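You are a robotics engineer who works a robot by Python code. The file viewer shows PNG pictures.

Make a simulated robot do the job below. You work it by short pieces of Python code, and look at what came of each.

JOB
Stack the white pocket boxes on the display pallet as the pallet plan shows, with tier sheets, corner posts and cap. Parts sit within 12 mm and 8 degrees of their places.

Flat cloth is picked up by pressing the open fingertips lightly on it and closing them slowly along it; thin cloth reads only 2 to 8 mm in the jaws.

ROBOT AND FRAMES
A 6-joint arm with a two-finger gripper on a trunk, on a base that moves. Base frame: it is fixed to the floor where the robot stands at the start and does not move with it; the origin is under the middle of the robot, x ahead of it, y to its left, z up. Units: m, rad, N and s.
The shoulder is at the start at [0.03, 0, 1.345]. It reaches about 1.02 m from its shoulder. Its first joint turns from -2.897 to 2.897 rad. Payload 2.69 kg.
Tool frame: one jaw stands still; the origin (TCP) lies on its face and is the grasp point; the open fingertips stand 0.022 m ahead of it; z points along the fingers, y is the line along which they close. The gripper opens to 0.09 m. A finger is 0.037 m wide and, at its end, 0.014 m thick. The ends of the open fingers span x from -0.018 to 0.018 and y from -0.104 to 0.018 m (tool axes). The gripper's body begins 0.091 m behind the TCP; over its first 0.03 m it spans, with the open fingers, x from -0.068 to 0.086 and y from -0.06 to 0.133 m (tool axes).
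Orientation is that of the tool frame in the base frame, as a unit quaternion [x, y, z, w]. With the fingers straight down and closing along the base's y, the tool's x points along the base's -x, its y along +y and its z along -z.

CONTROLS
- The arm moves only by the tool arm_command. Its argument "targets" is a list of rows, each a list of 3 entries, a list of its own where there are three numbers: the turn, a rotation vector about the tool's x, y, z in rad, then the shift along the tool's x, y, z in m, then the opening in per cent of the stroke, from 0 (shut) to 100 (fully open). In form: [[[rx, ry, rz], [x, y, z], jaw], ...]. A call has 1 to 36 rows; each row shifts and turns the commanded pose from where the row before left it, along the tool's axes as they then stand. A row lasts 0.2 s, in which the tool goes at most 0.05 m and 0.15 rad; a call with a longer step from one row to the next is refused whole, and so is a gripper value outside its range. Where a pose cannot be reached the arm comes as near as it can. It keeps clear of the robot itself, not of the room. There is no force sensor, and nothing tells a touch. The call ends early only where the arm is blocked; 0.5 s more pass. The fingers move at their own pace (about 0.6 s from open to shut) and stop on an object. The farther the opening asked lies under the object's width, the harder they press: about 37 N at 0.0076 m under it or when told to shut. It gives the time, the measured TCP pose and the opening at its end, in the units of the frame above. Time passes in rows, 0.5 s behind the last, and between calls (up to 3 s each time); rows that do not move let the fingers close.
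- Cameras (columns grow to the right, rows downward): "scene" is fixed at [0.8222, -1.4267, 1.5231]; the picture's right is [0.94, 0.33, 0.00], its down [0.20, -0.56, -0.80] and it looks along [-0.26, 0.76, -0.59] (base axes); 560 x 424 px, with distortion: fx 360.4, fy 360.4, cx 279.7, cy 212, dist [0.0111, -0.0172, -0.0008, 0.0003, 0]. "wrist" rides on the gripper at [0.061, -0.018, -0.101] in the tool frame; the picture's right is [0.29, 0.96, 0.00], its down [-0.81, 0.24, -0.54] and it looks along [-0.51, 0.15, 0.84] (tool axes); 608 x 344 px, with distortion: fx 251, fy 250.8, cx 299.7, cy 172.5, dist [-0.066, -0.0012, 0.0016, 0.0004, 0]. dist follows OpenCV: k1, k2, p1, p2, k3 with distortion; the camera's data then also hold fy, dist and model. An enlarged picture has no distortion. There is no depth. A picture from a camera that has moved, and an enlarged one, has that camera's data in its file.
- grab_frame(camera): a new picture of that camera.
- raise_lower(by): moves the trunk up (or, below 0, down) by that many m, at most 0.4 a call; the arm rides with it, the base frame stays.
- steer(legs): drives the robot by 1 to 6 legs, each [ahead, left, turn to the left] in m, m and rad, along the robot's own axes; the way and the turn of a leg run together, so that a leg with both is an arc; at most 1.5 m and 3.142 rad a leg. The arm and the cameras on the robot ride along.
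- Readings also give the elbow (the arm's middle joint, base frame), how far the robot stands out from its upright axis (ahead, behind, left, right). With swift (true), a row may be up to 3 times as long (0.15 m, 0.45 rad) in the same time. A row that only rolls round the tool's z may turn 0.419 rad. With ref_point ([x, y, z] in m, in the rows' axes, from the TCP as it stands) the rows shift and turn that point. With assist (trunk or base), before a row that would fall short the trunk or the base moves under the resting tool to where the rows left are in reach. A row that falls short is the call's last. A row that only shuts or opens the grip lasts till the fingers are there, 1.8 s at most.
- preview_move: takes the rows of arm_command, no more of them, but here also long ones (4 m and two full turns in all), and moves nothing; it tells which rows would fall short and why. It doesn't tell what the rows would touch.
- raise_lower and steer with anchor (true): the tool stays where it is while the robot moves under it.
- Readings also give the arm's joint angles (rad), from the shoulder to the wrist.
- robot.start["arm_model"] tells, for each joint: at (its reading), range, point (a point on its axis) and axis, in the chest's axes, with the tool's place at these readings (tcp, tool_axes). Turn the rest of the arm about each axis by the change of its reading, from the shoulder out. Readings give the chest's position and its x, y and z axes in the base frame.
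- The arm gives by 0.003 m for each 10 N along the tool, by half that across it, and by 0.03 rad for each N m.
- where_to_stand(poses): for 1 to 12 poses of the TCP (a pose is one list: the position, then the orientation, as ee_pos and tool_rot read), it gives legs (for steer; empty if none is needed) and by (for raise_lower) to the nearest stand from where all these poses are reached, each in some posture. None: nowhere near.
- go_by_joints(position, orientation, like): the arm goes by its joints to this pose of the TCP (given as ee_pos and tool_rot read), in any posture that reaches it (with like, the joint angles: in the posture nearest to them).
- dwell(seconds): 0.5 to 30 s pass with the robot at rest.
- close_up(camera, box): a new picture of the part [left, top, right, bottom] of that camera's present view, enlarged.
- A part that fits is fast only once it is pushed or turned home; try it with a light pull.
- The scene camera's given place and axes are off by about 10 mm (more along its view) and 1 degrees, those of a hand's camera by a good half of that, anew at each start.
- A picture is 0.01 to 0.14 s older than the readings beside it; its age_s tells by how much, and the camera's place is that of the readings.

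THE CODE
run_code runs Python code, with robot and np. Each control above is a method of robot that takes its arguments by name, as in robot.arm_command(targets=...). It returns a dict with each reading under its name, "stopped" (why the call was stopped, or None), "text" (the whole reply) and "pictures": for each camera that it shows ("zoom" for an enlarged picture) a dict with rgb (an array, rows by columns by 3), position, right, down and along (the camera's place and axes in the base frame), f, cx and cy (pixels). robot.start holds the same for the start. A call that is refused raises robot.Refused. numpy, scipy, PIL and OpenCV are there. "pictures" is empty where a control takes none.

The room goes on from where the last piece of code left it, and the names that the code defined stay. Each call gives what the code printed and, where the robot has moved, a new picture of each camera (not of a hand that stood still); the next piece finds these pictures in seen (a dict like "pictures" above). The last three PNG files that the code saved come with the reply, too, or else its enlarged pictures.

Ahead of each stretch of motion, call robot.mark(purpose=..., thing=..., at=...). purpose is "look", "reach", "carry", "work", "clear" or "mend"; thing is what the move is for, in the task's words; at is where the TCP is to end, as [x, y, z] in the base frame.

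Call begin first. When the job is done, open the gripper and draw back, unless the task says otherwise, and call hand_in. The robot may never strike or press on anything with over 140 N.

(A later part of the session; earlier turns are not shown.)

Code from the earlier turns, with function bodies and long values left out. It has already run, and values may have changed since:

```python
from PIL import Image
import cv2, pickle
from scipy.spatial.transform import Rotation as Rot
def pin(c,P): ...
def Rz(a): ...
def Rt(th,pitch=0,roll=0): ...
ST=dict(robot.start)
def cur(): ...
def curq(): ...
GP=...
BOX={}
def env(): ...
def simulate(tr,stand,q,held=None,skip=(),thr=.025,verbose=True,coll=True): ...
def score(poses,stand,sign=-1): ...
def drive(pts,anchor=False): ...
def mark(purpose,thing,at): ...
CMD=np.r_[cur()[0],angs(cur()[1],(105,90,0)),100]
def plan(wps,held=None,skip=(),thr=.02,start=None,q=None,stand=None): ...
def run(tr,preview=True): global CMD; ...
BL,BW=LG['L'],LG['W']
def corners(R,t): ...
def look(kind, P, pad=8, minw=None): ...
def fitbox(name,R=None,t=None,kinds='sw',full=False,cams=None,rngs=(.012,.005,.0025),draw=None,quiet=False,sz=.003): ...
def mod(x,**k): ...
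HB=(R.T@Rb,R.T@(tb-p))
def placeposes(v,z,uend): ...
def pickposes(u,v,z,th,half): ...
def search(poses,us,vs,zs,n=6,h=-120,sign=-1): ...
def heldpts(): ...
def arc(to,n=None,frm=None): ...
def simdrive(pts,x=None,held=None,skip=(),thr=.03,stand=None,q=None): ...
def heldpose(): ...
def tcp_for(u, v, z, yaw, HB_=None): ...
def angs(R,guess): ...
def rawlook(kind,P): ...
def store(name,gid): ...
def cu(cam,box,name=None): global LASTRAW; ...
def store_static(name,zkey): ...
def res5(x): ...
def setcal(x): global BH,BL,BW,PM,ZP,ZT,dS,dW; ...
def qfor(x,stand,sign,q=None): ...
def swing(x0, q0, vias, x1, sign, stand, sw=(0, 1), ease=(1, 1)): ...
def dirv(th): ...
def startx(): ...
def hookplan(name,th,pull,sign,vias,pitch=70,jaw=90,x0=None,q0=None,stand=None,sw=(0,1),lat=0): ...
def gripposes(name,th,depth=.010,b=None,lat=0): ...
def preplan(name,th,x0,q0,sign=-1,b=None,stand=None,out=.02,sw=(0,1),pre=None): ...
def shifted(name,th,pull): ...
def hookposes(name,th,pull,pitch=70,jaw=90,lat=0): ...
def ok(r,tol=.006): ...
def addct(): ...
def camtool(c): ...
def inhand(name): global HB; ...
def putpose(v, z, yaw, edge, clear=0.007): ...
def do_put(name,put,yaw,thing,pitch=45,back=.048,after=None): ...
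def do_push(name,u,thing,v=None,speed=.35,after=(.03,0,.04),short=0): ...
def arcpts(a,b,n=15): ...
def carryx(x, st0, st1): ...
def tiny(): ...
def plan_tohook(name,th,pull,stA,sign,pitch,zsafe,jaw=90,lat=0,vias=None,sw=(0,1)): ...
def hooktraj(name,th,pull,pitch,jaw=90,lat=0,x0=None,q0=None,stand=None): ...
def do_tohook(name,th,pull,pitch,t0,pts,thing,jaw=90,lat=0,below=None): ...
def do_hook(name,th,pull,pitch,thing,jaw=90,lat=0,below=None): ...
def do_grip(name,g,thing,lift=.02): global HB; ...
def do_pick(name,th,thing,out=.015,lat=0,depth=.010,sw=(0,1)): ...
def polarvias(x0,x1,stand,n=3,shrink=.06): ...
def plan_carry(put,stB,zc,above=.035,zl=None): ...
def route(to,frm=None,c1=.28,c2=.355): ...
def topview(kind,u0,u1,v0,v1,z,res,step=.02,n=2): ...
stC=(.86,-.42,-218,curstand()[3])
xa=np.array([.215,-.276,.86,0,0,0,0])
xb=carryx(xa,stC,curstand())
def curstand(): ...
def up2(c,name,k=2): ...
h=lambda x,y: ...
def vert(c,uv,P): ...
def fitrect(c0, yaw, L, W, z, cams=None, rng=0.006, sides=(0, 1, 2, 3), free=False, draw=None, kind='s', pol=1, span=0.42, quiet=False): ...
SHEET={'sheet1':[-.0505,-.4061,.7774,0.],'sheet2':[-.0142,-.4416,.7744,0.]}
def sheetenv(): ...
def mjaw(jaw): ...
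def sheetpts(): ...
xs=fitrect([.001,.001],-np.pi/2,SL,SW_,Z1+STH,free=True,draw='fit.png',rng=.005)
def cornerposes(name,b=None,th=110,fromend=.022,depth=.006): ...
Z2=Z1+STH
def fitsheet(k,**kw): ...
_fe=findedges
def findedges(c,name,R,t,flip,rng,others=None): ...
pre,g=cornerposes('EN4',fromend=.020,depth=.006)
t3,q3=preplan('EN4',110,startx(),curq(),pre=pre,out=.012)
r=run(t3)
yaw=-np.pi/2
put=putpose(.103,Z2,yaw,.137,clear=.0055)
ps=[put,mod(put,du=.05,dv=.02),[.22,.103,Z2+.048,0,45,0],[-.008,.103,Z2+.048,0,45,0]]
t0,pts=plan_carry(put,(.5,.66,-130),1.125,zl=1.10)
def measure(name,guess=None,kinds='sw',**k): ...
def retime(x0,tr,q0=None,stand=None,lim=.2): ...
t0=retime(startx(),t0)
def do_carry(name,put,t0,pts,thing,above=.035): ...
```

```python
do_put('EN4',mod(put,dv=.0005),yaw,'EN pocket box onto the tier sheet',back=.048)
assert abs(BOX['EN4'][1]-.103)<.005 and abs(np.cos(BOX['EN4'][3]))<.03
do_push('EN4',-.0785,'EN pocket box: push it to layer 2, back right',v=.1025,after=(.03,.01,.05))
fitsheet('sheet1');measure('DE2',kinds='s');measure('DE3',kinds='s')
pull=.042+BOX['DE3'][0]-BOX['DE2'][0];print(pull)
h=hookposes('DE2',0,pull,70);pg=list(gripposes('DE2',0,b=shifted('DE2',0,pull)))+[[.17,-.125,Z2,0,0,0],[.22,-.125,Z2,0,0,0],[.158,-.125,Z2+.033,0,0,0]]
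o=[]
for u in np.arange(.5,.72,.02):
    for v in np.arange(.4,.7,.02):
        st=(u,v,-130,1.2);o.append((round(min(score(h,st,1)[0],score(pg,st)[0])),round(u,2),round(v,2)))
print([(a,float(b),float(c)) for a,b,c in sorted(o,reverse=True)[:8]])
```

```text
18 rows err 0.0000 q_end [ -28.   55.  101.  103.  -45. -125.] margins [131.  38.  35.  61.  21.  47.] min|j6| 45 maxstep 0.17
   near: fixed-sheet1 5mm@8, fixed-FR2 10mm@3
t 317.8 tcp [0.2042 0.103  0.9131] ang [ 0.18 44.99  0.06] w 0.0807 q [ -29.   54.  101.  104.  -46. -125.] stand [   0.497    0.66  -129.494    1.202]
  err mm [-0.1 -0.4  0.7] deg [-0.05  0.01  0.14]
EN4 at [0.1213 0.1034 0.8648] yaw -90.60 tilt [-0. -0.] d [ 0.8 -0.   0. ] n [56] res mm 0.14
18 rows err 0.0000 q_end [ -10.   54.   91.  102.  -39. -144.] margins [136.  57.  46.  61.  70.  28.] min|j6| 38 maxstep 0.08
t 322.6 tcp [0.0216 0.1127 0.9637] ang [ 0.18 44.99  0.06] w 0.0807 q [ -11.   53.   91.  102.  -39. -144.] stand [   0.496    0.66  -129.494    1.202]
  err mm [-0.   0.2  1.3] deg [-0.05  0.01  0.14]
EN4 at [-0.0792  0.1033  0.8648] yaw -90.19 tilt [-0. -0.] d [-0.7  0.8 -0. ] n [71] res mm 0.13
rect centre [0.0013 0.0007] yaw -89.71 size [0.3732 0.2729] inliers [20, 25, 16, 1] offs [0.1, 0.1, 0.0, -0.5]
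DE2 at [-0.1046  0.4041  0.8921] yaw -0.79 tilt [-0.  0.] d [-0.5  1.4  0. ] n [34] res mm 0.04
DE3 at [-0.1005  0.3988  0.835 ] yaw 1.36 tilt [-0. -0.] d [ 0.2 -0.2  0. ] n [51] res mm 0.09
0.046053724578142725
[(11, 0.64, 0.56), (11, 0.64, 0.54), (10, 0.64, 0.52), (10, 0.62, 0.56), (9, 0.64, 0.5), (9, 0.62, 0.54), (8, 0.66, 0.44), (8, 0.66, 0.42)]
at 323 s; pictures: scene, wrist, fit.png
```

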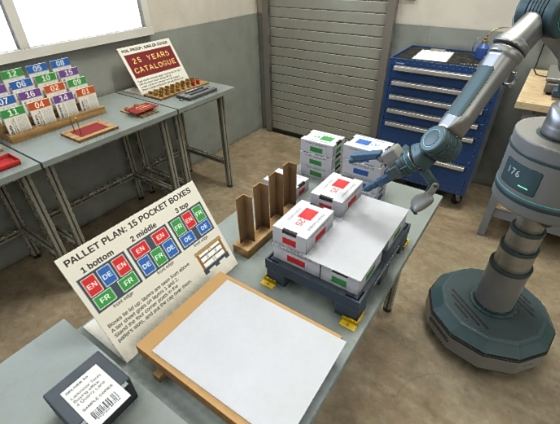

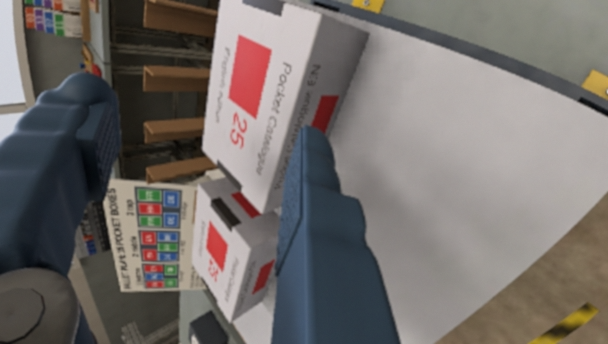

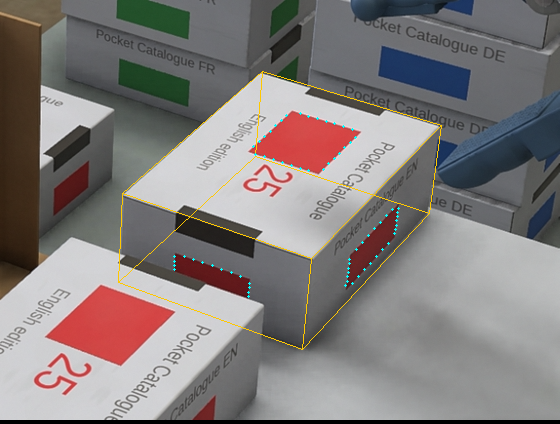

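```python
pull=.042+BOX['DE3'][0]-BOX['DE2'][0]
t0,pts,t2,q2,stA=plan_tohook('DE2',0,pull,(.64,.54,-130),1,70,1.01,vias=[[-.1,.28,1.03]])
t3,q3=preplan('DE2',0,t2[-1],q2,b=shifted('DE2',0,pull),stand=stA,out=.01);tiny()
```

```text
16 rows err 0.0000 q_end [ 42.  70.  37.  -4.  53. -80.] margins [122.  48.  35.  67.  62.  33.] min|j6| 2 maxstep 0.19
[[   0.64    0.54 -130.  ]] [[ 0.    0.19 -0.01]]
drive: top 0.33 frame 0.41 bench 0.77 {} end tcp [-0.2126  0.4041  1.01  ]
11 rows err 0.0000 q_end [ 41.  60.  61.  -5.  40. -78.] margins [122.  44.  35. 159.  62.  92.] min|j6| 35 maxstep 0.11
15 rows err 0.0000 q_end [  30.   77.  118.   21. -104.  -85.] margins [123.  41.  13. 143.  11.  87.] min|j6| 4 maxstep 0.19
   near: fixed-DE2 18mm@8, block-table 29mm@14
at 323 s; pictures: none, as the robot has not moved
```

```python
def near_hook(name,th,pull,sign,pitch,vias,thing,below=None,jaw=90):
    h0=hookposes(name,th,pull,pitch,jaw)[0];t1=swing(startx(),curq(),vias,h0,sign,curstand());o=simulate(t1,curstand(),curq(),thr=.03)
    assert o[1]<1e-3 and all(v[0]>.015 for v in o[4].values())
    r=run(t1);ok(r,.01);do_hook(name,th,pull,pitch,thing,jaw,0,below)
simdrive(pts);mark('reach','second DE pocket box',hookposes('DE2',0,pull,70)[1]);r=drive(pts)
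near_hook('DE2',0,pull,1,70,[[-.03,.25,1.02]],'second DE pocket box',below='DE3')
```

```text
drive: top 0.33 frame 0.41 bench 0.77 {} end tcp [ 0.1659 -0.0073  0.9671]
t 324.4 tcp [ 0.1593 -0.0049  0.9618] ang [-0.63 44.98 -0.2 ] w 0.0807 q [ -11.   53.   91.  102.  -39. -144.] stand [   0.639    0.54  -130.468    1.201]
15 rows err 0.0000 q_end [ 41.  70.  38.  -4.  52. -80.] margins [123.  48.  36.  67.  63.  33.] min|j6| 2 maxstep 0.20
   near: fixed-DE2 26mm@13
t 328.1 tcp [-0.2153  0.4057  0.996 ] ang [ 0.87 70.17  0.82] w 0.0807 q [ 41.  69.  41.  -3.  51. -80.] stand [   0.635    0.543 -130.468    1.201]
  err mm [-2.7  1.6  0.8] deg [-0.28 -0.17  0.1 ]
10 rows err 0.0000 q_end [ 40.  59.  62.  -5.  39. -77.] margins [123.  46.  37. 158.  64.  92.] min|j6| 35 maxstep 0.11
t 331.3 tcp [-0.1594  0.4038  0.9906] ang [-0.23 70.03 -0.35] w 0.0807 q [ 40.  58.  64.  -5.  38. -77.] stand [   0.636    0.543 -130.468    1.201]
  err mm [ 2.1 -0.3  0.4] deg [ 0.12 -0.03  0.1 ]
DE2 at [-0.0576  0.4035  0.8921] yaw -0.92 tilt [-0.  0.] d [ 0.9 -0.6  0. ] n [84] res mm 0.19
DE2 at [-0.0573  0.4038  0.8921] yaw -0.68 tilt [ 0. -0.] d [0.3 0.3 0. ] n [28] res mm 0.10
DE3 at [-0.1003  0.3988  0.835 ] yaw 0.95 tilt [-0. -0.] d [ 0.2 -0.   0. ] n [46] res mm 0.07
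overhang 0.04285313124369651
at 331 s; pictures: scene, wrist, fit.png
```

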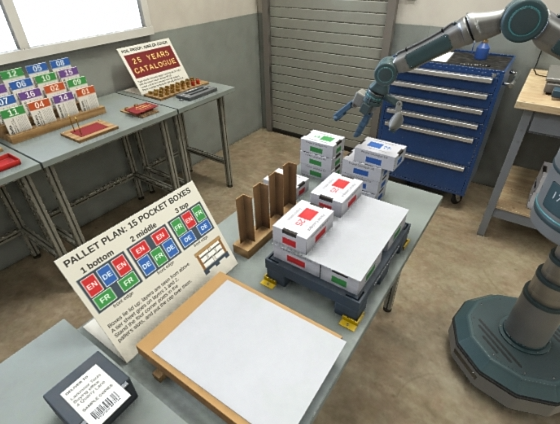

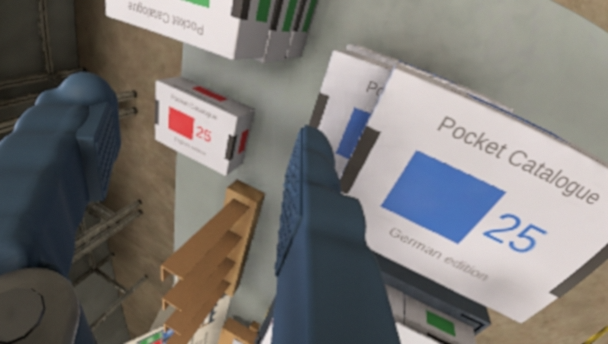

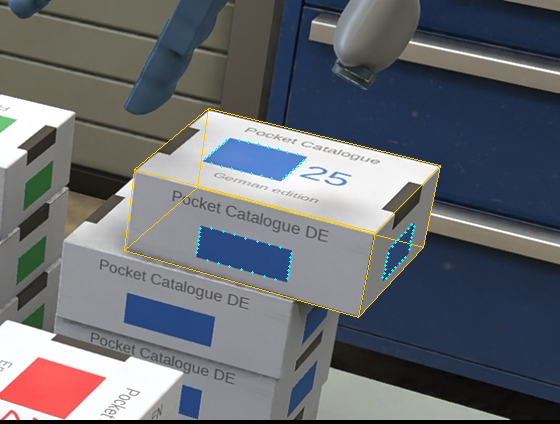

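```python
do_pick('DE2',0,'second DE pocket box',out=.01)
yaw=0;put=putpose(-.125,Z2,yaw,.138,clear=.007);print(put)
tr=plan([([.165,.29,.925,0,0,0,45],1,.6),(mod(put,dz=.035),1,.3)],held=heldpts(),thr=.025)
mark('carry','DE pocket box to layer 2, front left',put);r=run(retime(startx(),tr));ok(r,.01)
inhand('DE2');fitbox('DE2',*heldpose(),kinds='s',draw='fit.png')
```

```text
15 rows err 0.0000 q_end [  29.   77.  118.   22. -104.  -84.] margins [124.  41.  13. 142.  11.  88.] min|j6| 5 maxstep 0.19
   near: fixed-DE2 18mm@8, block-table 29mm@14
t 334.8 tcp [0.0611 0.4007 0.8853] ang [-1.03 -0.29 -0.02] w 0.0901 q [  28.   77.  119.   23. -105.  -84.] stand [   0.636    0.542 -130.468    1.202]
  err mm [ 0.5 -1.   0.2] deg [ 0.02  0.29 -0.1 ]
13 rows err 0.0000 q_end [ 32.  72. 115.  19. -97. -88.] margins [132.  41.  29. 142.  11.  84.] min|j6| 97 maxstep 0.05
   near: fixed-DE3 10mm@8
t 338.6 tcp [0.0099 0.4033 0.9091] ang [-1.14  1.09 -0.1 ] w 0.0585 q [ 32.  72. 116.  19. -96. -88.] stand [   0.636    0.542 -130.468    1.201]
  err mm [-0.7  0.8 -3.3] deg [ 0.08 -1.09 -0.22]
in hand [-0.0013  0.0001  0.0668] yaw -0.03 n 28
DE2 at [-0.0579  0.4049  0.9077] yaw -1.04 tilt [1.09 0.1 ] d [-1.   1.5  0. ] n [84] res mm 0.21
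[ 0.167  -0.1237  0.8651  0.0273  0.      0.     45.    ]
15 rows err 0.0000 q_end [ -22.   90.   50.   76.  -78. -129.] margins [134.  28.  22.  88.  12.  43.] min|j6| 78 maxstep 0.21
   near: held-DE3 16mm@0, fixed-DE3 22mm@0, fixed-sheet1 22mm@14
t 342.3 tcp [ 0.1703 -0.1243  0.8981] ang [ 0.19 -0.78  0.22] w 0.0585 q [ -22.   90.   50.   75.  -79. -128.] stand [   0.637    0.538 -130.468    1.202]
  err mm [ 3.2 -0.5 -2. ] deg [-0.22  0.78  0.16]
in hand [-0.0012  0.0001  0.0668] yaw -0.01 n 25
DE2 at [ 0.1017 -0.126   0.8989] yaw 0.55 tilt [-0.78 -0.22] d [-1.7 -0.4  0. ] n [56] res mm 0.20
at 342 s; pictures: scene, wrist, fit.png
```

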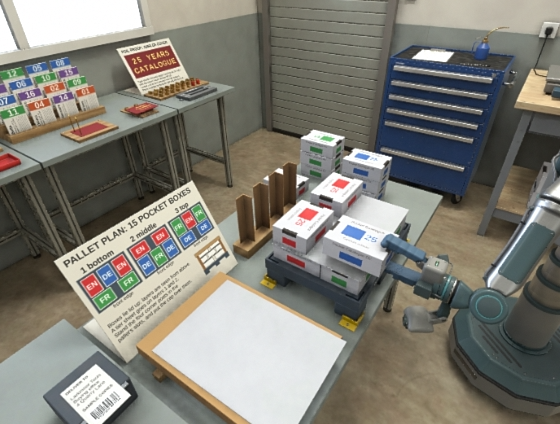

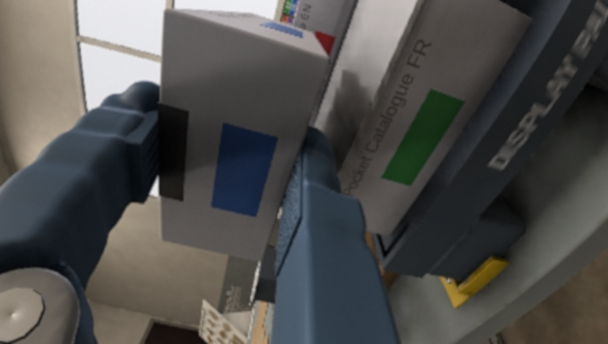

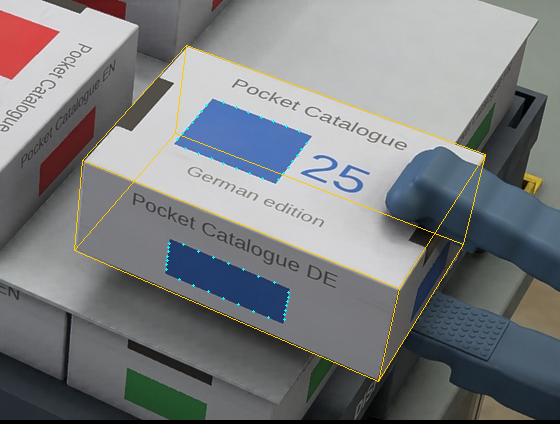

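```python
do_put('DE2',mod(put,dv=.0005),0,'DE pocket box onto the tier sheet',pitch=0,back=.046)
assert abs(BOX['DE2'][1]+.125)<.005 and abs(np.sin(BOX['DE2'][3]))<.03
do_push('DE2',.0575,'DE pocket box: push it to layer 2, front left',v=-.125,speed=.25,after=(.04,0,.03))
measure('EN3',kinds='s');fitsheet('sheet1');measure('DE3',kinds='s');measure('DE4',kinds='s')
pull=.042+BOX['DE4'][0]-BOX['DE3'][0];print(pull)
h=hookposes('DE3',0,pull,70);print(score(h,curstand(),1))
t1=swing(startx(),curq(),[[.17,.0,1.0],[-.02,.27,1.0]],h[0],1,curstand());o=simulate(t1,curstand(),curq(),thr=.03)
t2,q2=hooktraj('DE3',0,pull,70,x0=t1[-1],q0=o[0][-1])
```

```text
13 rows err 0.0000 q_end [ -26.   88.   55.   78.  -81. -126.] margins [138.  22.  41.  86.  34.  43.] min|j6| 78 maxstep 0.08
   near: fixed-sheet1 7mm@8, fixed-FR1 11mm@3
t 346.7 tcp [ 0.2094 -0.1232  0.8974] ang [-0.22  0.03 -0.18] w 0.0808 q [ -25.   88.   54.   78.  -81. -126.] stand [   0.639    0.54  -130.468    1.201]
  err mm [-3.8  1.3  0.6] deg [ 0.18 -0.03 -0.22]
DE2 at [ 0.0978 -0.1245  0.8648] yaw 0.41 tilt [-0.  0.] d [-2.4 -0.1  0. ] n [56] res mm 0.21
9 rows err 0.0000 q_end [ -24.   85.   57.   77.  -80. -127.] margins [139.  27.  45.  86.  34.  42.] min|j6| 77 maxstep 0.12
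t 349.0 tcp [ 0.1982 -0.1258  0.9263] ang [ 0.3  -0.37 -0.18] w 0.0808 q [ -24.   85.   58.   77.  -81. -126.] stand [   0.639    0.54  -130.468    1.201]
  err mm [ 1.4 -0.8 -0.5] deg [0.18 0.37 0.3 ]
DE2 at [ 0.0596 -0.1237  0.8648] yaw 0.14 tilt [-0.  0.] d [2.1 1.3 0. ] n [84] res mm 0.26
EN3 at [-0.0799 -0.1006  0.8648] yaw -90.17 tilt [-0. -0.] d [ 0. -0.  0.] n [56] res mm 0.13
rect centre [0.0013 0.0005] yaw -89.64 size [0.3732 0.2729] inliers [4, 24, 16, 1] offs [2.2, 0.0, 0.2, 0.5]
DE3 at [-0.1005  0.3994  0.835 ] yaw 0.85 tilt [-0.  0.] d [-0.2  0.7  0. ] n [84] res mm 0.17
DE4 at [-0.1023  0.4029  0.7779] yaw 0.16 tilt [0. 0.] d [ 0.5 -0.1  0. ] n [37] res mm 0.07
0.04025274748504381
(np.float64(17.576771402286493), array([[ 41.,  74.,  40.,  -4.,  47., -79.],
       [ 41.,  78.,  38.,  -4.,  44., -79.],
       [ 40.,  68.,  61.,  -6.,  32., -76.]]))
19 rows err 0.0000 q_end [ 41.  74.  40.  -4.  47. -79.] margins [123.  36.  31.  89.  36.  47.] min|j6| 0 maxstep 0.20
   near: fixed-DE3 28mm@17
10 rows err 0.0000 q_end [ 40.  65.  60.  -5.  36. -77.] margins [123.  41.  36. 158.  69.  93.] min|j6| 32 maxstep 0.11
at 349 s; pictures: scene, wrist, fit.png
```

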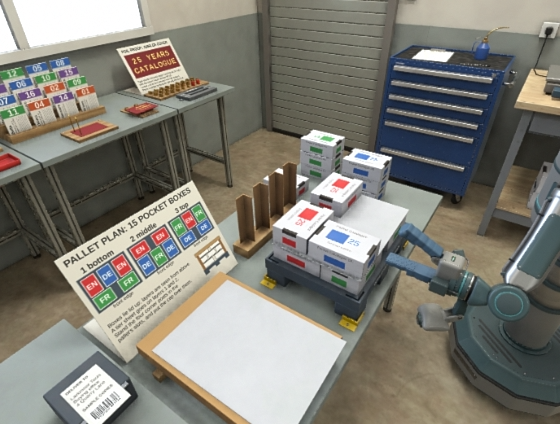

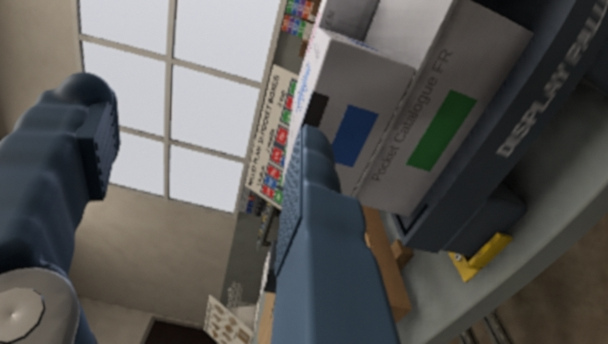

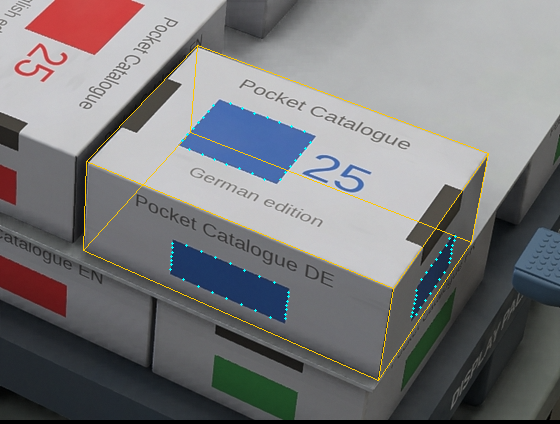

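```python
def wlook(P,**k):
    # wrist close-up placed by the tool reading and the mean camera mount
    c=look('w',P,**k)
    if c is None:return None
    addct();ct=camtool(dict(LASTRAW,rgb=c['rgb']));p,R=cur();ct['position']=R@ct['position']+p
    for n in('right','down','along'):ct[n]=R@ct[n]
    return ct
def do_push(name,u,thing,v=None,speed=.35,after=(.03,0,.04),short=0):
    b=BOX[name];half=BL/2 if abs(np.cos(b[3]))>.7 else BW/2;off=.022*np.cos(np.radians(CMD[4]))-.0005;v=b[1] if v is None else v
    R,t,_=fitbox(name,cams=[wlook(corners(Rz(b[3]),np.array(b[:3])))],rngs=(.006,.003),full=True,sz=.002);e_=np.clip(t-b[:3],-.004,.004)*.8
    s=mod(CMD,u=min(CMD[0],b[0]+e_[0]+half+off+.004),v=b[1]+e_[1]);e=mod(CMD,u=u+half+off+short+e_[0],v=v+e_[1]);w=[(s,.3,.1),(e,speed,.1),(e,1,.1,.35)]
    if after is not None:w.append((mod(e,du=after[0],dv=after[1],dz=after[2]),.8,.3))
    tr=plan(w,skip=[name],thr=.012);mark('work',thing,e);r=run(tr);ok(r)
    measure(name,[u+short,v,b[2],b[3]],kinds='s',draw='fit.png')
mark('reach','third DE pocket box',h[1])
near_hook('DE3',0,pull,1,70,[[.17,.0,1.0],[-.02,.27,1.0]],'third DE pocket box',below='DE4')
def scoopposes(name,th=0,phi=18,psi=8,depth=.010):
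    b=BOX[name];th=th+(np.degrees(b[3])-th+45)%90-45;d=dirv(th);far=np.array(b[:3])-d*BL/2
    edge=lambda a:far+BL*(d*np.cos(np.radians(a))+np.array([0,0,np.sin(np.radians(a))]))
    R=Rt(th,phi);pre=np.r_[edge(0)+R@[0,.007,-.04],th,phi,0,100];ins=np.r_[edge(0)+R@[0,.004,depth],th,phi,0,100]
    mid=np.r_[edge(psi/2)+Rt(th,(phi+psi)/2)@[0,0,depth],th,(phi+psi)/2,0,95];g=np.r_[edge(psi)+Rt(th,psi)@[0,0,depth],th,psi,0,85];return pre,ins,mid,g
pre,ins,mid,g=scoopposes('DE3');print(pre,ins,g)
t3,q3=preplan('DE3',0,startx(),curq(),pre=pre,out=.008)
_=plan([(ins,.4,.1),(mid,.3,.2),(g,.3,.1),(mod(g,dz=.03,pi=0),.3,.1)],start=pre,q=q3,skip=['DE3'])
```

```text
19 rows err 0.0000 q_end [ 41.  74.  40.  -4.  47. -79.] margins [123.  36.  31.  89.  36.  47.] min|j6| 0 maxstep 0.20
   near: fixed-DE3 28mm@17
t 353.2 tcp [-0.2084  0.4041  0.9367] ang [ 0.4  70.23  0.77] w 0.0816 q [ 41.  72.  43.  -4.  45. -79.] stand [   0.635    0.543 -130.468    1.201]
  err mm [ 0.1  4.6 -1.4] deg [-0.26 -0.24 -0.32]
11 rows err 0.0000 q_end [ 40.  65.  61.  -6.  35. -76.] margins [123.  41.  38. 158.  69.  93.] min|j6| 31 maxstep 0.10
t 356.6 tcp [-0.1627  0.397   0.9323] ang [ 0.16 69.97 -0.21] w 0.0808 q [ 40.  64.  62.  -6.  34. -76.] stand [   0.636    0.543 -130.468    1.201]
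  err mm [ 0.6 -2.5 -0.8] deg [0.07 0.03 0.36]
DE3 at [-0.0616  0.3998  0.835 ] yaw 0.61 tilt [-0.  0.] d [-1.4  0.3  0. ] n [84] res mm 0.18
DE3 at [-0.0614  0.4005  0.835 ] yaw 0.74 tilt [-0.  0.] d [ 0.2  0.7 -0. ] n [28] res mm 0.26
DE4 at [-0.1021  0.4026  0.7779] yaw 0.13 tilt [-0. -0.] d [ 0.2 -0.3 -0. ] n [24] res mm 0.07
overhang 0.040555838652928736
[  0.0567   0.4014   0.8407   0.6141  18.       0.     100.    ] [  0.0082   0.4009   0.8281   0.6141  18.       0.     100.    ] [ 0.0051  0.4009  0.8553  0.6141  8.      0.     85.    ]
13 rows err 0.0000 q_end [ 30.  72. 120.  18. -84. -86.] margins [124.  46.  17. 146.  31.  86.] min|j6| 4 maxstep 0.18
   near: fixed-DE3 19mm@12, block-table 20mm@12
9 rows err 0.0000 q_end [ 32.  76. 111.  17. -97. -88.] margins [131.  42.  28. 147.  18.  84.] min|j6| 79 maxstep 0.09
   near: block-table 9mm@3, fixed-DE4 10mm@4
at 357 s; pictures: scene, wrist, fit.png
```

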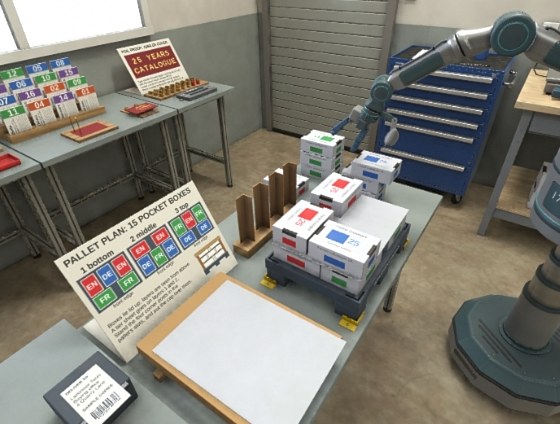

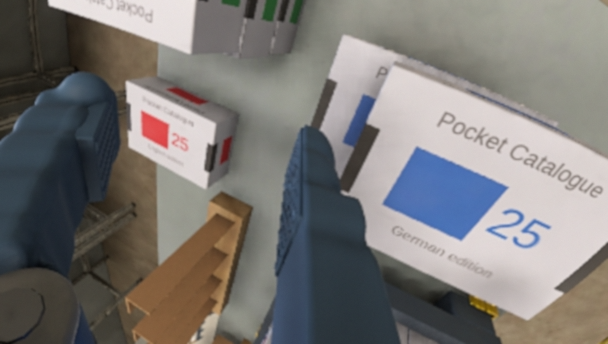

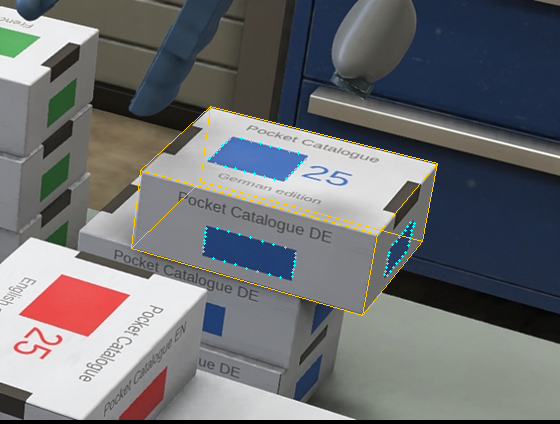

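```python
mark('reach','third DE pocket box',g);r=run(t3);ok(r)
p,R=cur();cs=look('s',[p+R@np.array(a) for a in[(0,-.1,.05),(0,.15,-.05),(0,.15,-.2),(0,-.06,-.15)]]);c=dict(cs,rgb=cs['rgb'].copy())
for q in pin(c,GP['block']@R.T+p):cv2.circle(c['rgb'],tuple(q.round().astype(int)),1,(255,0,0),-1)
Image.fromarray(c['rgb']).save('fit.png')
fitbox('DE3',cams=[wlook(corners(Rz(BOX['DE3'][3]),np.array(BOX['DE3'][:3])))],full=True)
```

```text
t 360.4 tcp [0.0554 0.3991 0.8404] ang [ 0.63 18.15 -0.01] w 0.0893 q [ 30.  72. 121.  18. -84. -86.] stand [   0.637    0.543 -130.468    1.202]
  err mm [-1.3 -2.3 -0.3] deg [ 0.01 -0.15  0.02]
DE3 at [-0.0614  0.3995  0.8337] yaw 0.01 tilt [0.   0.43] d [ 0.2 -0.7 -1.3] n [28] res mm 0.03
at 360 s; pictures: scene, wrist, fit.png
```

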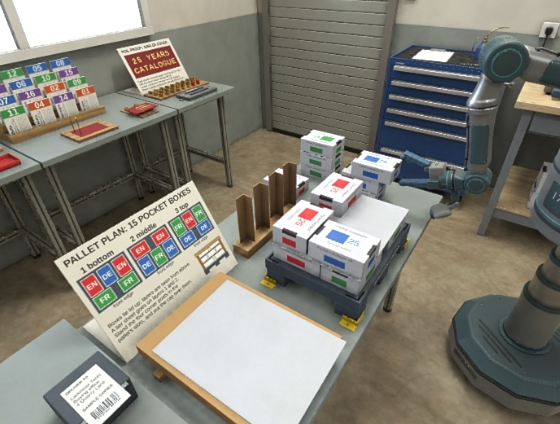

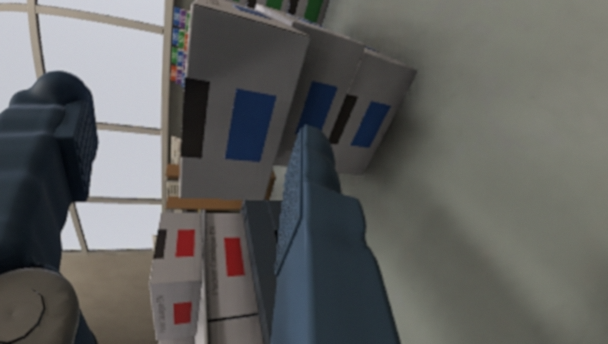

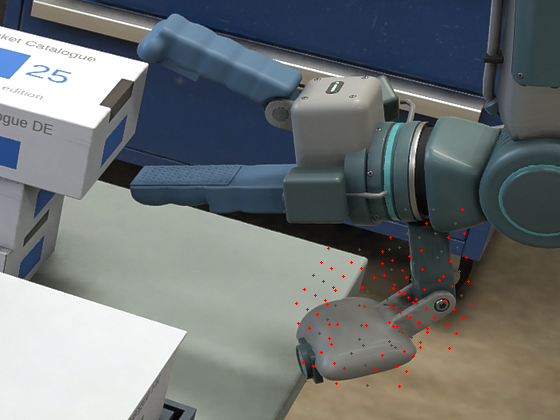

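```python
b=BOX['DE3'];HB=(Rt(g[3]).T@Rz(b[3]),np.array([0,0,BL/2-.010]))
tr=plan([(mod(ins,dz=-.0005),.4,.15),(mid,.25,.2),(g,.25,.1),(mod(g,jaw=45),1,.05,.55),(mod(g,jaw=45),1,.1,.7),(mod(g,dz=.035,du=.01,pi=0,jaw=45),.35,.2)],skip=['DE3'],thr=.012)
r=run(tr);ok(r);assert .052<ST['width']<.064
del BOX['DE3'];inhand('DE3');fitbox('DE3',*heldpose(),kinds='s',draw='fit.png');measure('DE4',kinds='s')
yaw=0;put=putpose(.125,Z2,yaw,.137,clear=.007);print(put)
tr=plan([([.165,.36,.915,0,0,0,45],1,.5),(mod(put,dz=.035),1,.3)],held=heldpts(),thr=.025)
```

```text
16 rows err 0.0000 q_end [ 32.  76. 113.  17. -98. -87.] margins [131.  42.  28. 146.  17.  84.] min|j6| 78 maxstep 0.08
   near: block-table 8mm@3, fixed-DE4 10mm@5
t 364.6 tcp [0.0168 0.4022 0.8895] ang [0.41 0.36 0.07] w 0.0577 q [ 32.  75. 114.  17. -98. -87.] stand [   0.635    0.541 -130.468    1.201]
  err mm [ 1.8  1.3 -0.8] deg [-0.07 -0.36 -0.2 ]
in hand [-0.0016  0.0001  0.0701] yaw -0.16 n 28
DE3 at [-0.056   0.4024  0.8889] yaw 0.73 tilt [ 0.36 -0.07] d [-2.7  2.2  0. ] n [82] res mm 0.25
DE4 at [-0.1025  0.404   0.7779] yaw -0.02 tilt [-0.  0.] d [-0.4  1.4  0. ] n [65] res mm 0.08
[ 0.166   0.1267  0.8651  0.1577  0.      0.     45.    ]
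10 rows err 0.0000 q_end [-12.  74. 105.  61. -89. -91.] margins [133.  43.  18. 103.   6.  81.] min|j6| 89 maxstep 0.14
   near: fixed-sheet1 23mm@9
at 365 s; pictures: scene, wrist, fit.png
```

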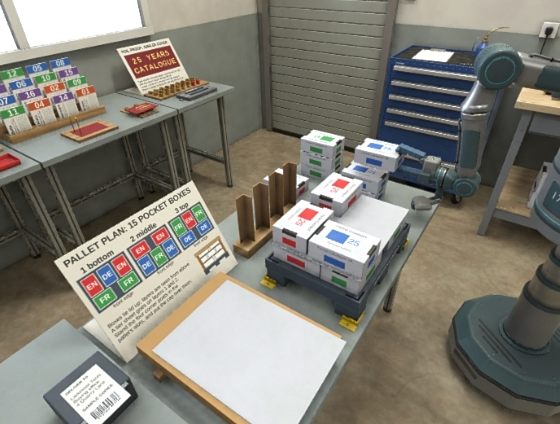

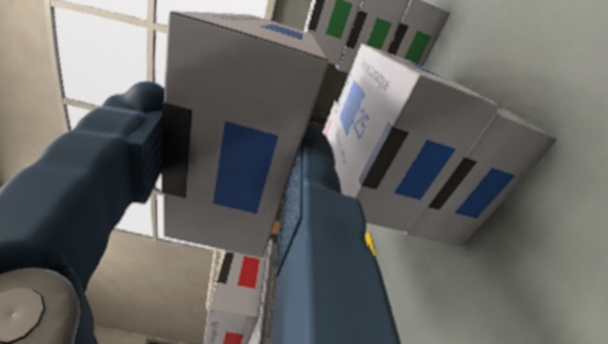

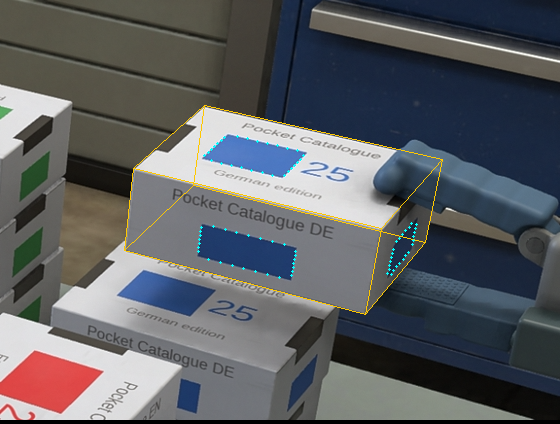

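```python
tr=plan([([.145,.29,.915,0,0,0,45],1,.5),(mod(put,dz=.035),1,.3)],held=heldpts(),thr=.025)
mark('carry','DE pocket box to layer 2, front right',put);r=run(retime(startx(),tr));ok(r,.01)
inhand('DE3');Rh,th_=heldpose();R1,t1_,_=fitbox('DE3',Rh,th_,kinds='s');d=np.clip(t1_-th_,-.003,.003)*.7
do_put('DE3',mod(put,du=-d[0],dv=-d[1]),0,'DE pocket box onto the tier sheet',pitch=0,back=.044)
assert abs(BOX['DE3'][1]-.125)<.005 and abs(np.sin(BOX['DE3'][3]))<.03
do_push('DE3',.0570,'DE pocket box: push it to layer 2, front right',v=.125,speed=.25,after=(.04,0,.03))
measure('EN4',kinds='s');measure('FR3',kinds='s');measure('FR4',kinds='s')
pull=.042+BOX['FR3'][0]-BOX['FR4'][0];print(pull)
for sg,pitch in((1,90),(-1,68)):
    h=hookposes('FR3',180,pull,pitch);pg=gripposes('FR3',180,b=shifted('FR3',180,pull));o=[]
    for u in np.arange(-.75,-.1,.05):
        for v in np.arange(.9,1.2,.05):
            st=(u,v,-80,1.2);o.append((round(min(score(h,st,sg)[0],score(pg,st)[0])),round(float(u),2),round(float(v),2)))
    print(sg,sorted(o,reverse=True)[:6],sorted([a for a in o if a[0]>=10],key=lambda a:-a[1])[:6])
```

```text
9 rows err 0.0000 q_end [-12.  74. 105.  61. -89. -91.] margins [134.  43.  24. 103.  12.  81.] min|j6| 89 maxstep 0.14
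   near: fixed-sheet1 23mm@8
t 367.5 tcp [0.166  0.1274 0.899 ] ang [ 0.24 -0.42 -0.12] w 0.0577 q [-12.  74. 105.  61. -90. -91.] stand [   0.638    0.539 -130.468    1.202]
  err mm [-0.   0.7 -1.1] deg [0.12 0.42 0.08]
in hand [-0.0017  0.0001  0.0702] yaw -0.06 n 27
DE3 at [0.0946 0.1268 0.8994] yaw 0.70 tilt [-0.42  0.12] d [-1.2  1.4  0. ] n [56] res mm 0.25
13 rows err 0.0000 q_end [-17.  75. 107.  66. -91. -88.] margins [147.  38.  40.  98.  24.  82.] min|j6| 90 maxstep 0.05
   near: fixed-sheet1 8mm@2, fixed-FR2 11mm@2
t 370.7 tcp [0.2101 0.1227 0.8962] ang [-0.27 -0.1   0.13] w 0.0812 q [-17.  74. 107.  67. -91. -89.] stand [   0.639    0.54  -130.468    1.202]
  err mm [ 0.5 -1.1 -0.6] deg [-0.13  0.1  -0.27]
DE3 at [0.0949 0.1243 0.8648] yaw 0.70 tilt [-0.  0.] d [-1.7  0.5  0. ] n [56] res mm 0.27
DE3 at [0.0957 0.1237 0.8648] yaw -0.42 tilt [-0.45  0.03] d [ 0.8 -0.6 -0. ] n [13] res mm 0.03
9 rows err 0.0000 q_end [-15.  71. 110.  64. -90. -90.] margins [148.  43.  37.  98.  25.  81.] min|j6| 89 maxstep 0.08
t 372.9 tcp [0.1959 0.126  0.9272] ang [ 0.48 -0.05  0.06] w 0.0812 q [-15.  70. 110.  64. -90. -90.] stand [   0.639    0.54  -130.468    1.202]
  err mm [-1.3  1.6  0.4] deg [-0.06  0.05  0.48]
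DE3 at [0.0578 0.1255 0.8648] yaw 0.40 tilt [-0.  0.] d [0.8 0.5 0. ] n [56] res mm 0.26
EN4 at [-0.079   0.1033  0.8648] yaw -90.33 tilt [-0. -0.] d [0.2 0.  0. ] n [43] res mm 0.12
FR3 at [-0.3368  0.4726  0.835 ] yaw 0.86 tilt [ 0. -0.] d [ 0.4 -0.2  0. ] n [84] res mm 0.11
FR4 at [-0.335   0.4686  0.7779] yaw 0.10 tilt [0. 0.] d [ 0.4 -0.3  0. ] n [56] res mm 0.07
0.040207031343321764
1 [(25, -0.7, 0.95), (25, -0.75, 1.0), (25, -0.75, 0.95), (24, -0.65, 0.95), (24, -0.7, 1.0), (24, -0.75, 1.05)] [(11, -0.45, 0.95), (14, -0.5, 0.95), (14, -0.5, 1.0), (12, -0.5, 1.05), (11, -0.5, 1.1), (12, -0.55, 0.9)]
-1 [(20, -0.6, 1.05), (19, -0.65, 1.0), (18, -0.55, 1.0), (18, -0.6, 1.0), (18, -0.7, 1.0), (17, -0.5, 1.0)] [(12, -0.35, 0.9), (14, -0.4, 0.9), (13, -0.4, 0.95), (10, -0.4, 1.0), (13, -0.45, 0.9), (15, -0.45, 0.95)]
at 373 s; pictures: scene, wrist, fit.png
```

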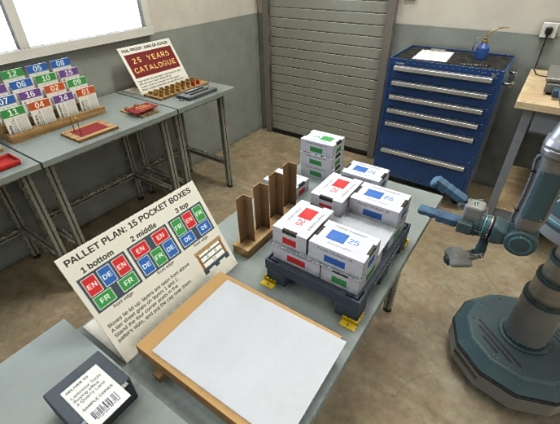

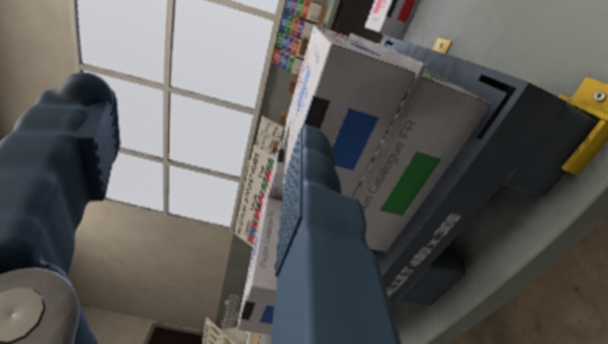

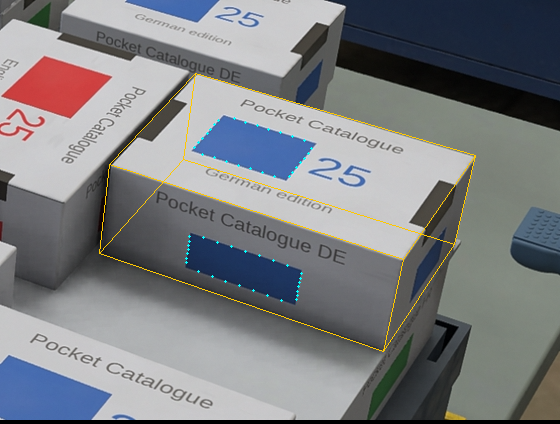

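```python
t0,pts,t2,q2,stA=plan_tohook('FR3',180,pull,(-.45,.93,-75),-1,68,1.0,vias=[[.17,.14,1.03]])
t3,q3=preplan('FR3',180,t2[-1],q2,b=shifted('FR3',180,pull),stand=stA,out=.012);tiny()
```

```text
22 rows err 0.0000 q_end [  -1.   30.  122. -133.  -30.  -26.] margins [140.  51.  13.  31.  27.  84.] min|j6| 30 maxstep 0.20
[[  0.06   0.93 -75.01]
 [ -0.45   0.93 -75.  ]] [[-0.27 -0.67  0.97]
 [-0.13 -0.5   0.  ]]
drive: top 0.31 frame 0.36 bench 0.49 {} end tcp [-0.2285  0.4726  1.    ]
11 rows err 0.0000 q_end [   5.   38.  123. -122.  -26.  -45.] margins [158.  74.  24.  33.  86. 118.] min|j6| 23 maxstep 0.13
11 rows err 0.0000 q_end [  49.   87.   81. -124.  -97.  -80.] margins [113.  31.  23.  40.  18.  92.] min|j6| 28 maxstep 0.15
   near: fixed-FR3 19mm@10
at 373 s; pictures: none, as the robot has not moved
```

```python
do_tohook('FR3',180,pull,68,t0,pts,'third FR pocket box',below='FR4')
assert .037<BOX['FR4'][0]-BOX['FR3'][0]<.05 and abs(BOX['FR3'][3])<.05
do_pick('FR3',180,'third FR pocket box',out=.012);measure('FR4',kinds='s')
yaw=np.pi;put=putpose(0.001,Z2,yaw,.1375,clear=.007);print(put)
t0,pts=plan_carry(put,(.52,.56,-140),1.085,zl=1.05,above=.08)
```

```text
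t 378.5 tcp [0.3881 0.0958 0.9992] ang [124.82  67.98   0.58] w 0.0812 q [  -1.   30.  122. -133.  -30.  -24.] stand [   0.639    0.541 -130.468    1.202]
  err mm [ 0.2 -2.  -0.8] deg [ 0.11 -0.19 -0.25]
t 385.1 tcp [-0.2295  0.4648  0.9997] ang [180.31  68.06   0.49] w 0.0812 q [  -1.   30.  122. -133.  -30.  -24.] stand [ -0.456   0.922 -74.776   1.201]
11 rows err 0.0000 q_end [   4.   38.  125. -120.  -25.  -46.] margins [159.  74.  22.  33.  86. 116.] min|j6| 23 maxstep 0.15
t 387.7 tcp [-0.2723  0.4715  0.9326] ang [179.81  68.04   0.15] w 0.0812 q [   4.   37.  125. -120.  -25.  -45.] stand [ -0.456   0.922 -74.776   1.202]
  err mm [ 1.3 -1.1 -0.5] deg [ 0.06  0.04 -0.33]
FR3 at [-0.3741  0.4728  0.835 ] yaw 1.08 tilt [ 0. -0.] d [ 2.9  0.1 -0. ] n [84] res mm 0.10
FR3 at [-0.374   0.4706  0.835 ] yaw 0.94 tilt [ 0. -0.] d [ 0.2 -2.1 -0. ] n [28] res mm 0.21
FR4 at [-0.335   0.4685  0.7779] yaw 0.08 tilt [ 0. -0.] d [ 0.  -0.1  0. ] n [65] res mm 0.07
overhang 0.03902546236551113
11 rows err 0.0000 q_end [  49.   87.   83. -124.  -96.  -81.] margins [114.  31.  22.  40.  19.  91.] min|j6| 28 maxstep 0.15
   near: fixed-FR3 19mm@10
t 390.6 tcp [-0.4944  0.4683  0.8282] ang [181.52  -0.4   -0.01] w 0.0888 q [  48.   86.   83. -124.  -96.  -81.] stand [ -0.46    0.922 -74.776   1.202]
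  err mm [-2.3 -1.1  0.2] deg [-0.   -0.41  0.43]
13 rows err 0.0000 q_end [  43.   82.   92. -119.  -93.  -85.] margins [116.  31.  55.  41.  19.  87.] min|j6| 93 maxstep 0.04
   near: fixed-FR4 7mm@8
t 394.3 tcp [-0.442   0.4718  0.8538] ang [181.11   0.82   0.13] w 0.0587 q [  43.   81.   93. -119.  -92.  -85.] stand [ -0.459   0.922 -74.776   1.202]
  err mm [ 0.1  1.4 -1.5] deg [0.12 0.83 0.03]
in hand [-0.0012  0.0001  0.0664] yaw 179.81 n 28
FR3 at [-0.3746  0.4759  0.8528] yaw 1.01 tilt [-0.82  0.13] d [1.  1.5 0. ] n [84] res mm 0.11
FR4 at [-0.335   0.4685  0.7779] yaw 0.05 tilt [ 0. -0.] d [0. 0. 0.] n [68] res mm 0.06
[ 0.1666  0.0024  0.8651  0.1938  0.      0.     45.    ]
21 rows err 0.0000 q_end [ -40.   54.  101.   81.  -86. -114.] margins [120.  39.  26.  45.  20.  58.] min|j6| 77 maxstep 0.26
   near: fixed-FR4 21mm@0
[[   0.17    0.91  -75.17]
 [   0.52    0.56 -140.  ]] hand before drive [-0.1   0.37  1.08 65.42]
drive: top 0.30 frame 0.36 bench 0.50 {} end tcp [0.1666 0.0024 1.085 ]
5 rows err 0.0000 q_end [ -40.   72.   91.   80.  -87. -107.] margins [124.  46.  47.  83.  28.  59.] min|j6| 86 maxstep 0.10
at 394 s; pictures: scene, wrist, fit.png
```

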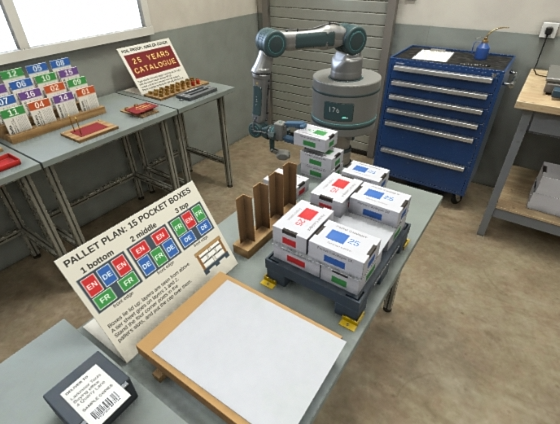

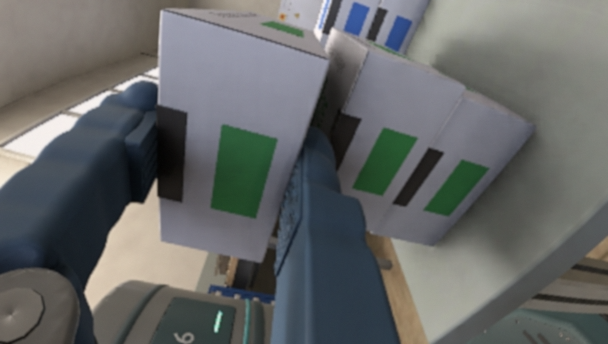

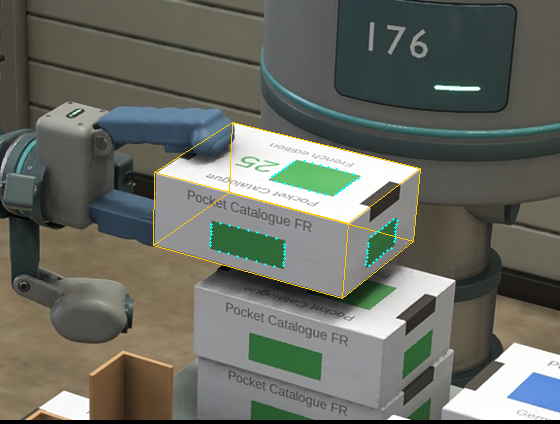

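```python
do_carry('FR3',put,t0,pts,'FR pocket box to layer 2, front middle',above=.075)
```

```text
t 399.8 tcp [-0.1001  0.3675  1.0892] ang [65.39  0.56  0.83] w 0.0587 q [ -40.   53.  102.   81.  -85. -114.] stand [ -0.454   0.921 -74.662   1.201]
  err mm [ 0.8 -0.3  4.2] deg [ 0.16 -0.99 -0.04]
t 406.2 tcp [0.1551 0.0077 1.0887] ang [-0.22  0.15  0.73] w 0.0587 q [ -40.   53.  102.   81.  -86. -114.] stand [   0.516    0.556 -140.093    1.201]
5 rows err 0.0000 q_end [ -40.   72.   92.   80.  -87. -106.] margins [124.  46.  45.  84.  28.  60.] min|j6| 86 maxstep 0.10
t 407.7 tcp [0.1675 0.002  0.9378] ang [ 0.19 -0.13 -0.1 ] w 0.0587 q [ -41.   72.   91.   81.  -87. -106.] stand [   0.516    0.556 -140.093    1.201]
  err mm [ 1.  -0.5 -2.3] deg [ 0.1   0.13 -0.01]
in hand [-0.0011  0.0001  0.0664] yaw 179.83 n 22
FR3 at [0.0997 0.0036 0.9379] yaw -179.92 tilt [ 0.13 -0.1 ] d [-1.4  2.9  0. ] n [56] res mm 0.24
at 408 s; pictures: scene, wrist, fit.png
```

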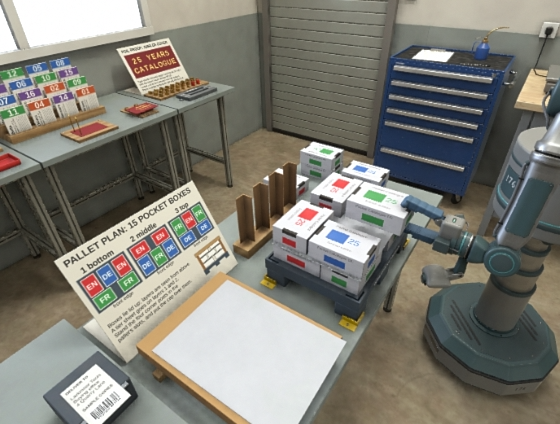

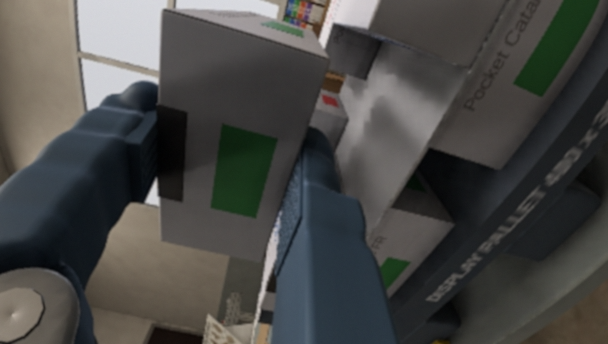

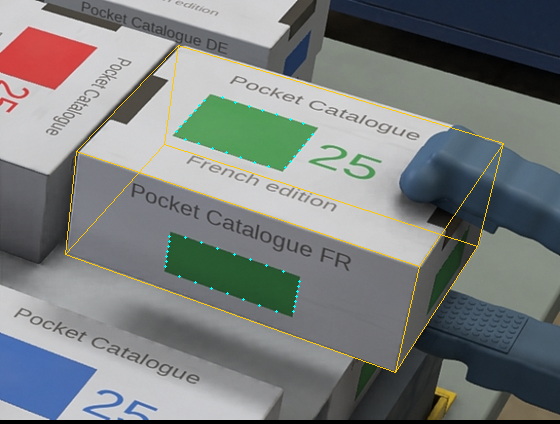

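```python
do_put('FR3',mod(put,du=.001,dv=-.0025),np.pi,'FR pocket box onto the tier sheet',pitch=0,back=.046)
assert abs(BOX['FR3'][1])<.006 and abs(np.sin(BOX['FR3'][3]))<.03
do_push('FR3',.0570,'FR pocket box: push it to layer 2, front middle',v=0,speed=.25,after=(.045,0,.02))
for k in('EN3','EN4','DE2','DE3'):measure(k,kinds='s')
xs=fitrect([-.0142,-.4416],0,.3732,.2729,.7774,draw='top.png');SHEET['sheet2']=[xs[0],xs[1],.7744,xs[2]];sheetenv()
stC=(.84,-.44,-210,curstand()[3]);xa=np.array([.225,-.441,.86,0,0,0,25]);xb=carryx(xa,stC,curstand());print(xb,score([xa,[.1735,-.441,.774,0,0,0],[.205,-.441,.768,0,0,0]],stC))
```

```text
17 rows err 0.0000 q_end [ -45.   78.   87.   86.  -89. -105.] margins [119.  35.  56.  78.  26.  66.] min|j6| 87 maxstep 0.05
   near: fixed-sheet1 8mm@5
t 412.5 tcp [ 0.2151 -0.0005  0.8987] ang [ 0.12  0.28 -0.09] w 0.081 q [ -46.   77.   88.   86.  -89. -105.] stand [   0.516    0.556 -140.093    1.202]
  err mm [0.9 0.9 1.9] deg [ 0.09 -0.28  0.12]
FR3 at [0.1027 0.0193 0.8648] yaw -164.41 tilt [-0.  0.] d [ 1.6 20.7  0. ] n [28] res mm 0.74
Traceback (most recent call last):
  File "code97", line 3, in <module>
    assert abs(BOX['FR3'][1])<.006 and abs(np.sin(BOX['FR3'][3]))<.03
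           ^^^^^^^^^^^^^^^^^^^^^^^^^^^^^^^^^^^^^^^^^^^^^^^^^^^^^^^^^^
AssertionError
at 413 s; pictures: scene, wrist, fit.png
```

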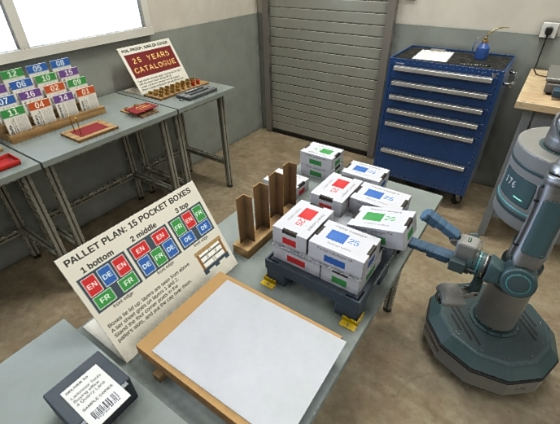

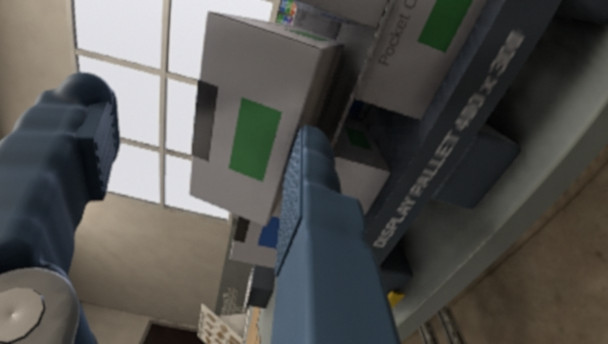

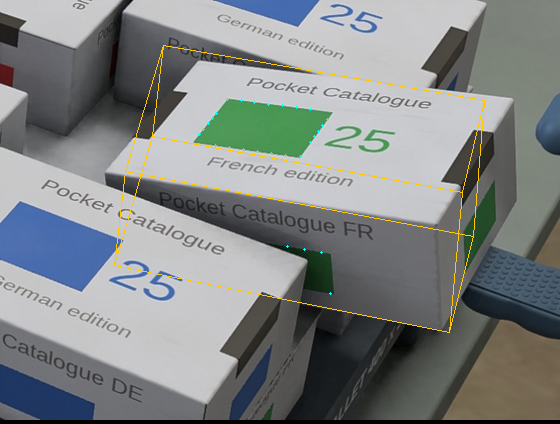

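```python
Rg=Rot.from_rotvec([0,-np.radians(12),0]).as_matrix()@Rz(np.pi)
R1,t1_,_=fitbox('FR3',Rg,np.array([.125,0,.8648+.016]),kinds='sw',full=True,sz=.01,rngs=(.02,.012,.005,.0025),draw='fit.png')
print(corners(R1,t1_));p,R=cur();print('tip',p+R@[0,0,.022])
for k in('EN3','EN4','DE2','DE3'):fitbox(k,kinds='s')
cs=look('s',[[.2,0,.9],[.1,-.06,.86],[.1,.06,.93]],minw=60);up2(cs,'a.png')
```

```text
FR3 at [ 0.1203 -0.0042  0.8837] yaw -179.08 tilt [-11.68   0.15] d [-4.7 -4.2  2.9] n [66, 28] res mm 0.17
[[ 0.1958  0.0523  0.8994]
 [ 0.1842  0.0522  0.9553]
 [ 0.1976 -0.0582  0.8997]
 [ 0.1859 -0.0582  0.9556]
 [ 0.0431  0.0498  0.8676]
 [ 0.0315  0.0498  0.9235]
 [ 0.0448 -0.0607  0.8679]
 [ 0.0332 -0.0607  0.9238]]
tip [ 0.1931 -0.0005  0.8986]
EN3 at [-0.0799 -0.1007  0.8648] yaw -90.16 tilt [-0. -0.] d [ 0. -0.  0.] n [56] res mm 0.13
EN4 at [-0.0789  0.1034  0.8648] yaw -90.35 tilt [-0. -0.] d [0.1 0.  0. ] n [43] res mm 0.12
DE2 at [ 0.0597 -0.1237  0.8648] yaw 0.11 tilt [-0.  0.] d [0. 0. 0.] n [84] res mm 0.28
DE3 at [0.0578 0.1267 0.8648] yaw 0.42 tilt [-0.  0.] d [-0.   1.1  0. ] n [28] res mm 0.05
at 413 s; pictures: fit.png, a.png
```

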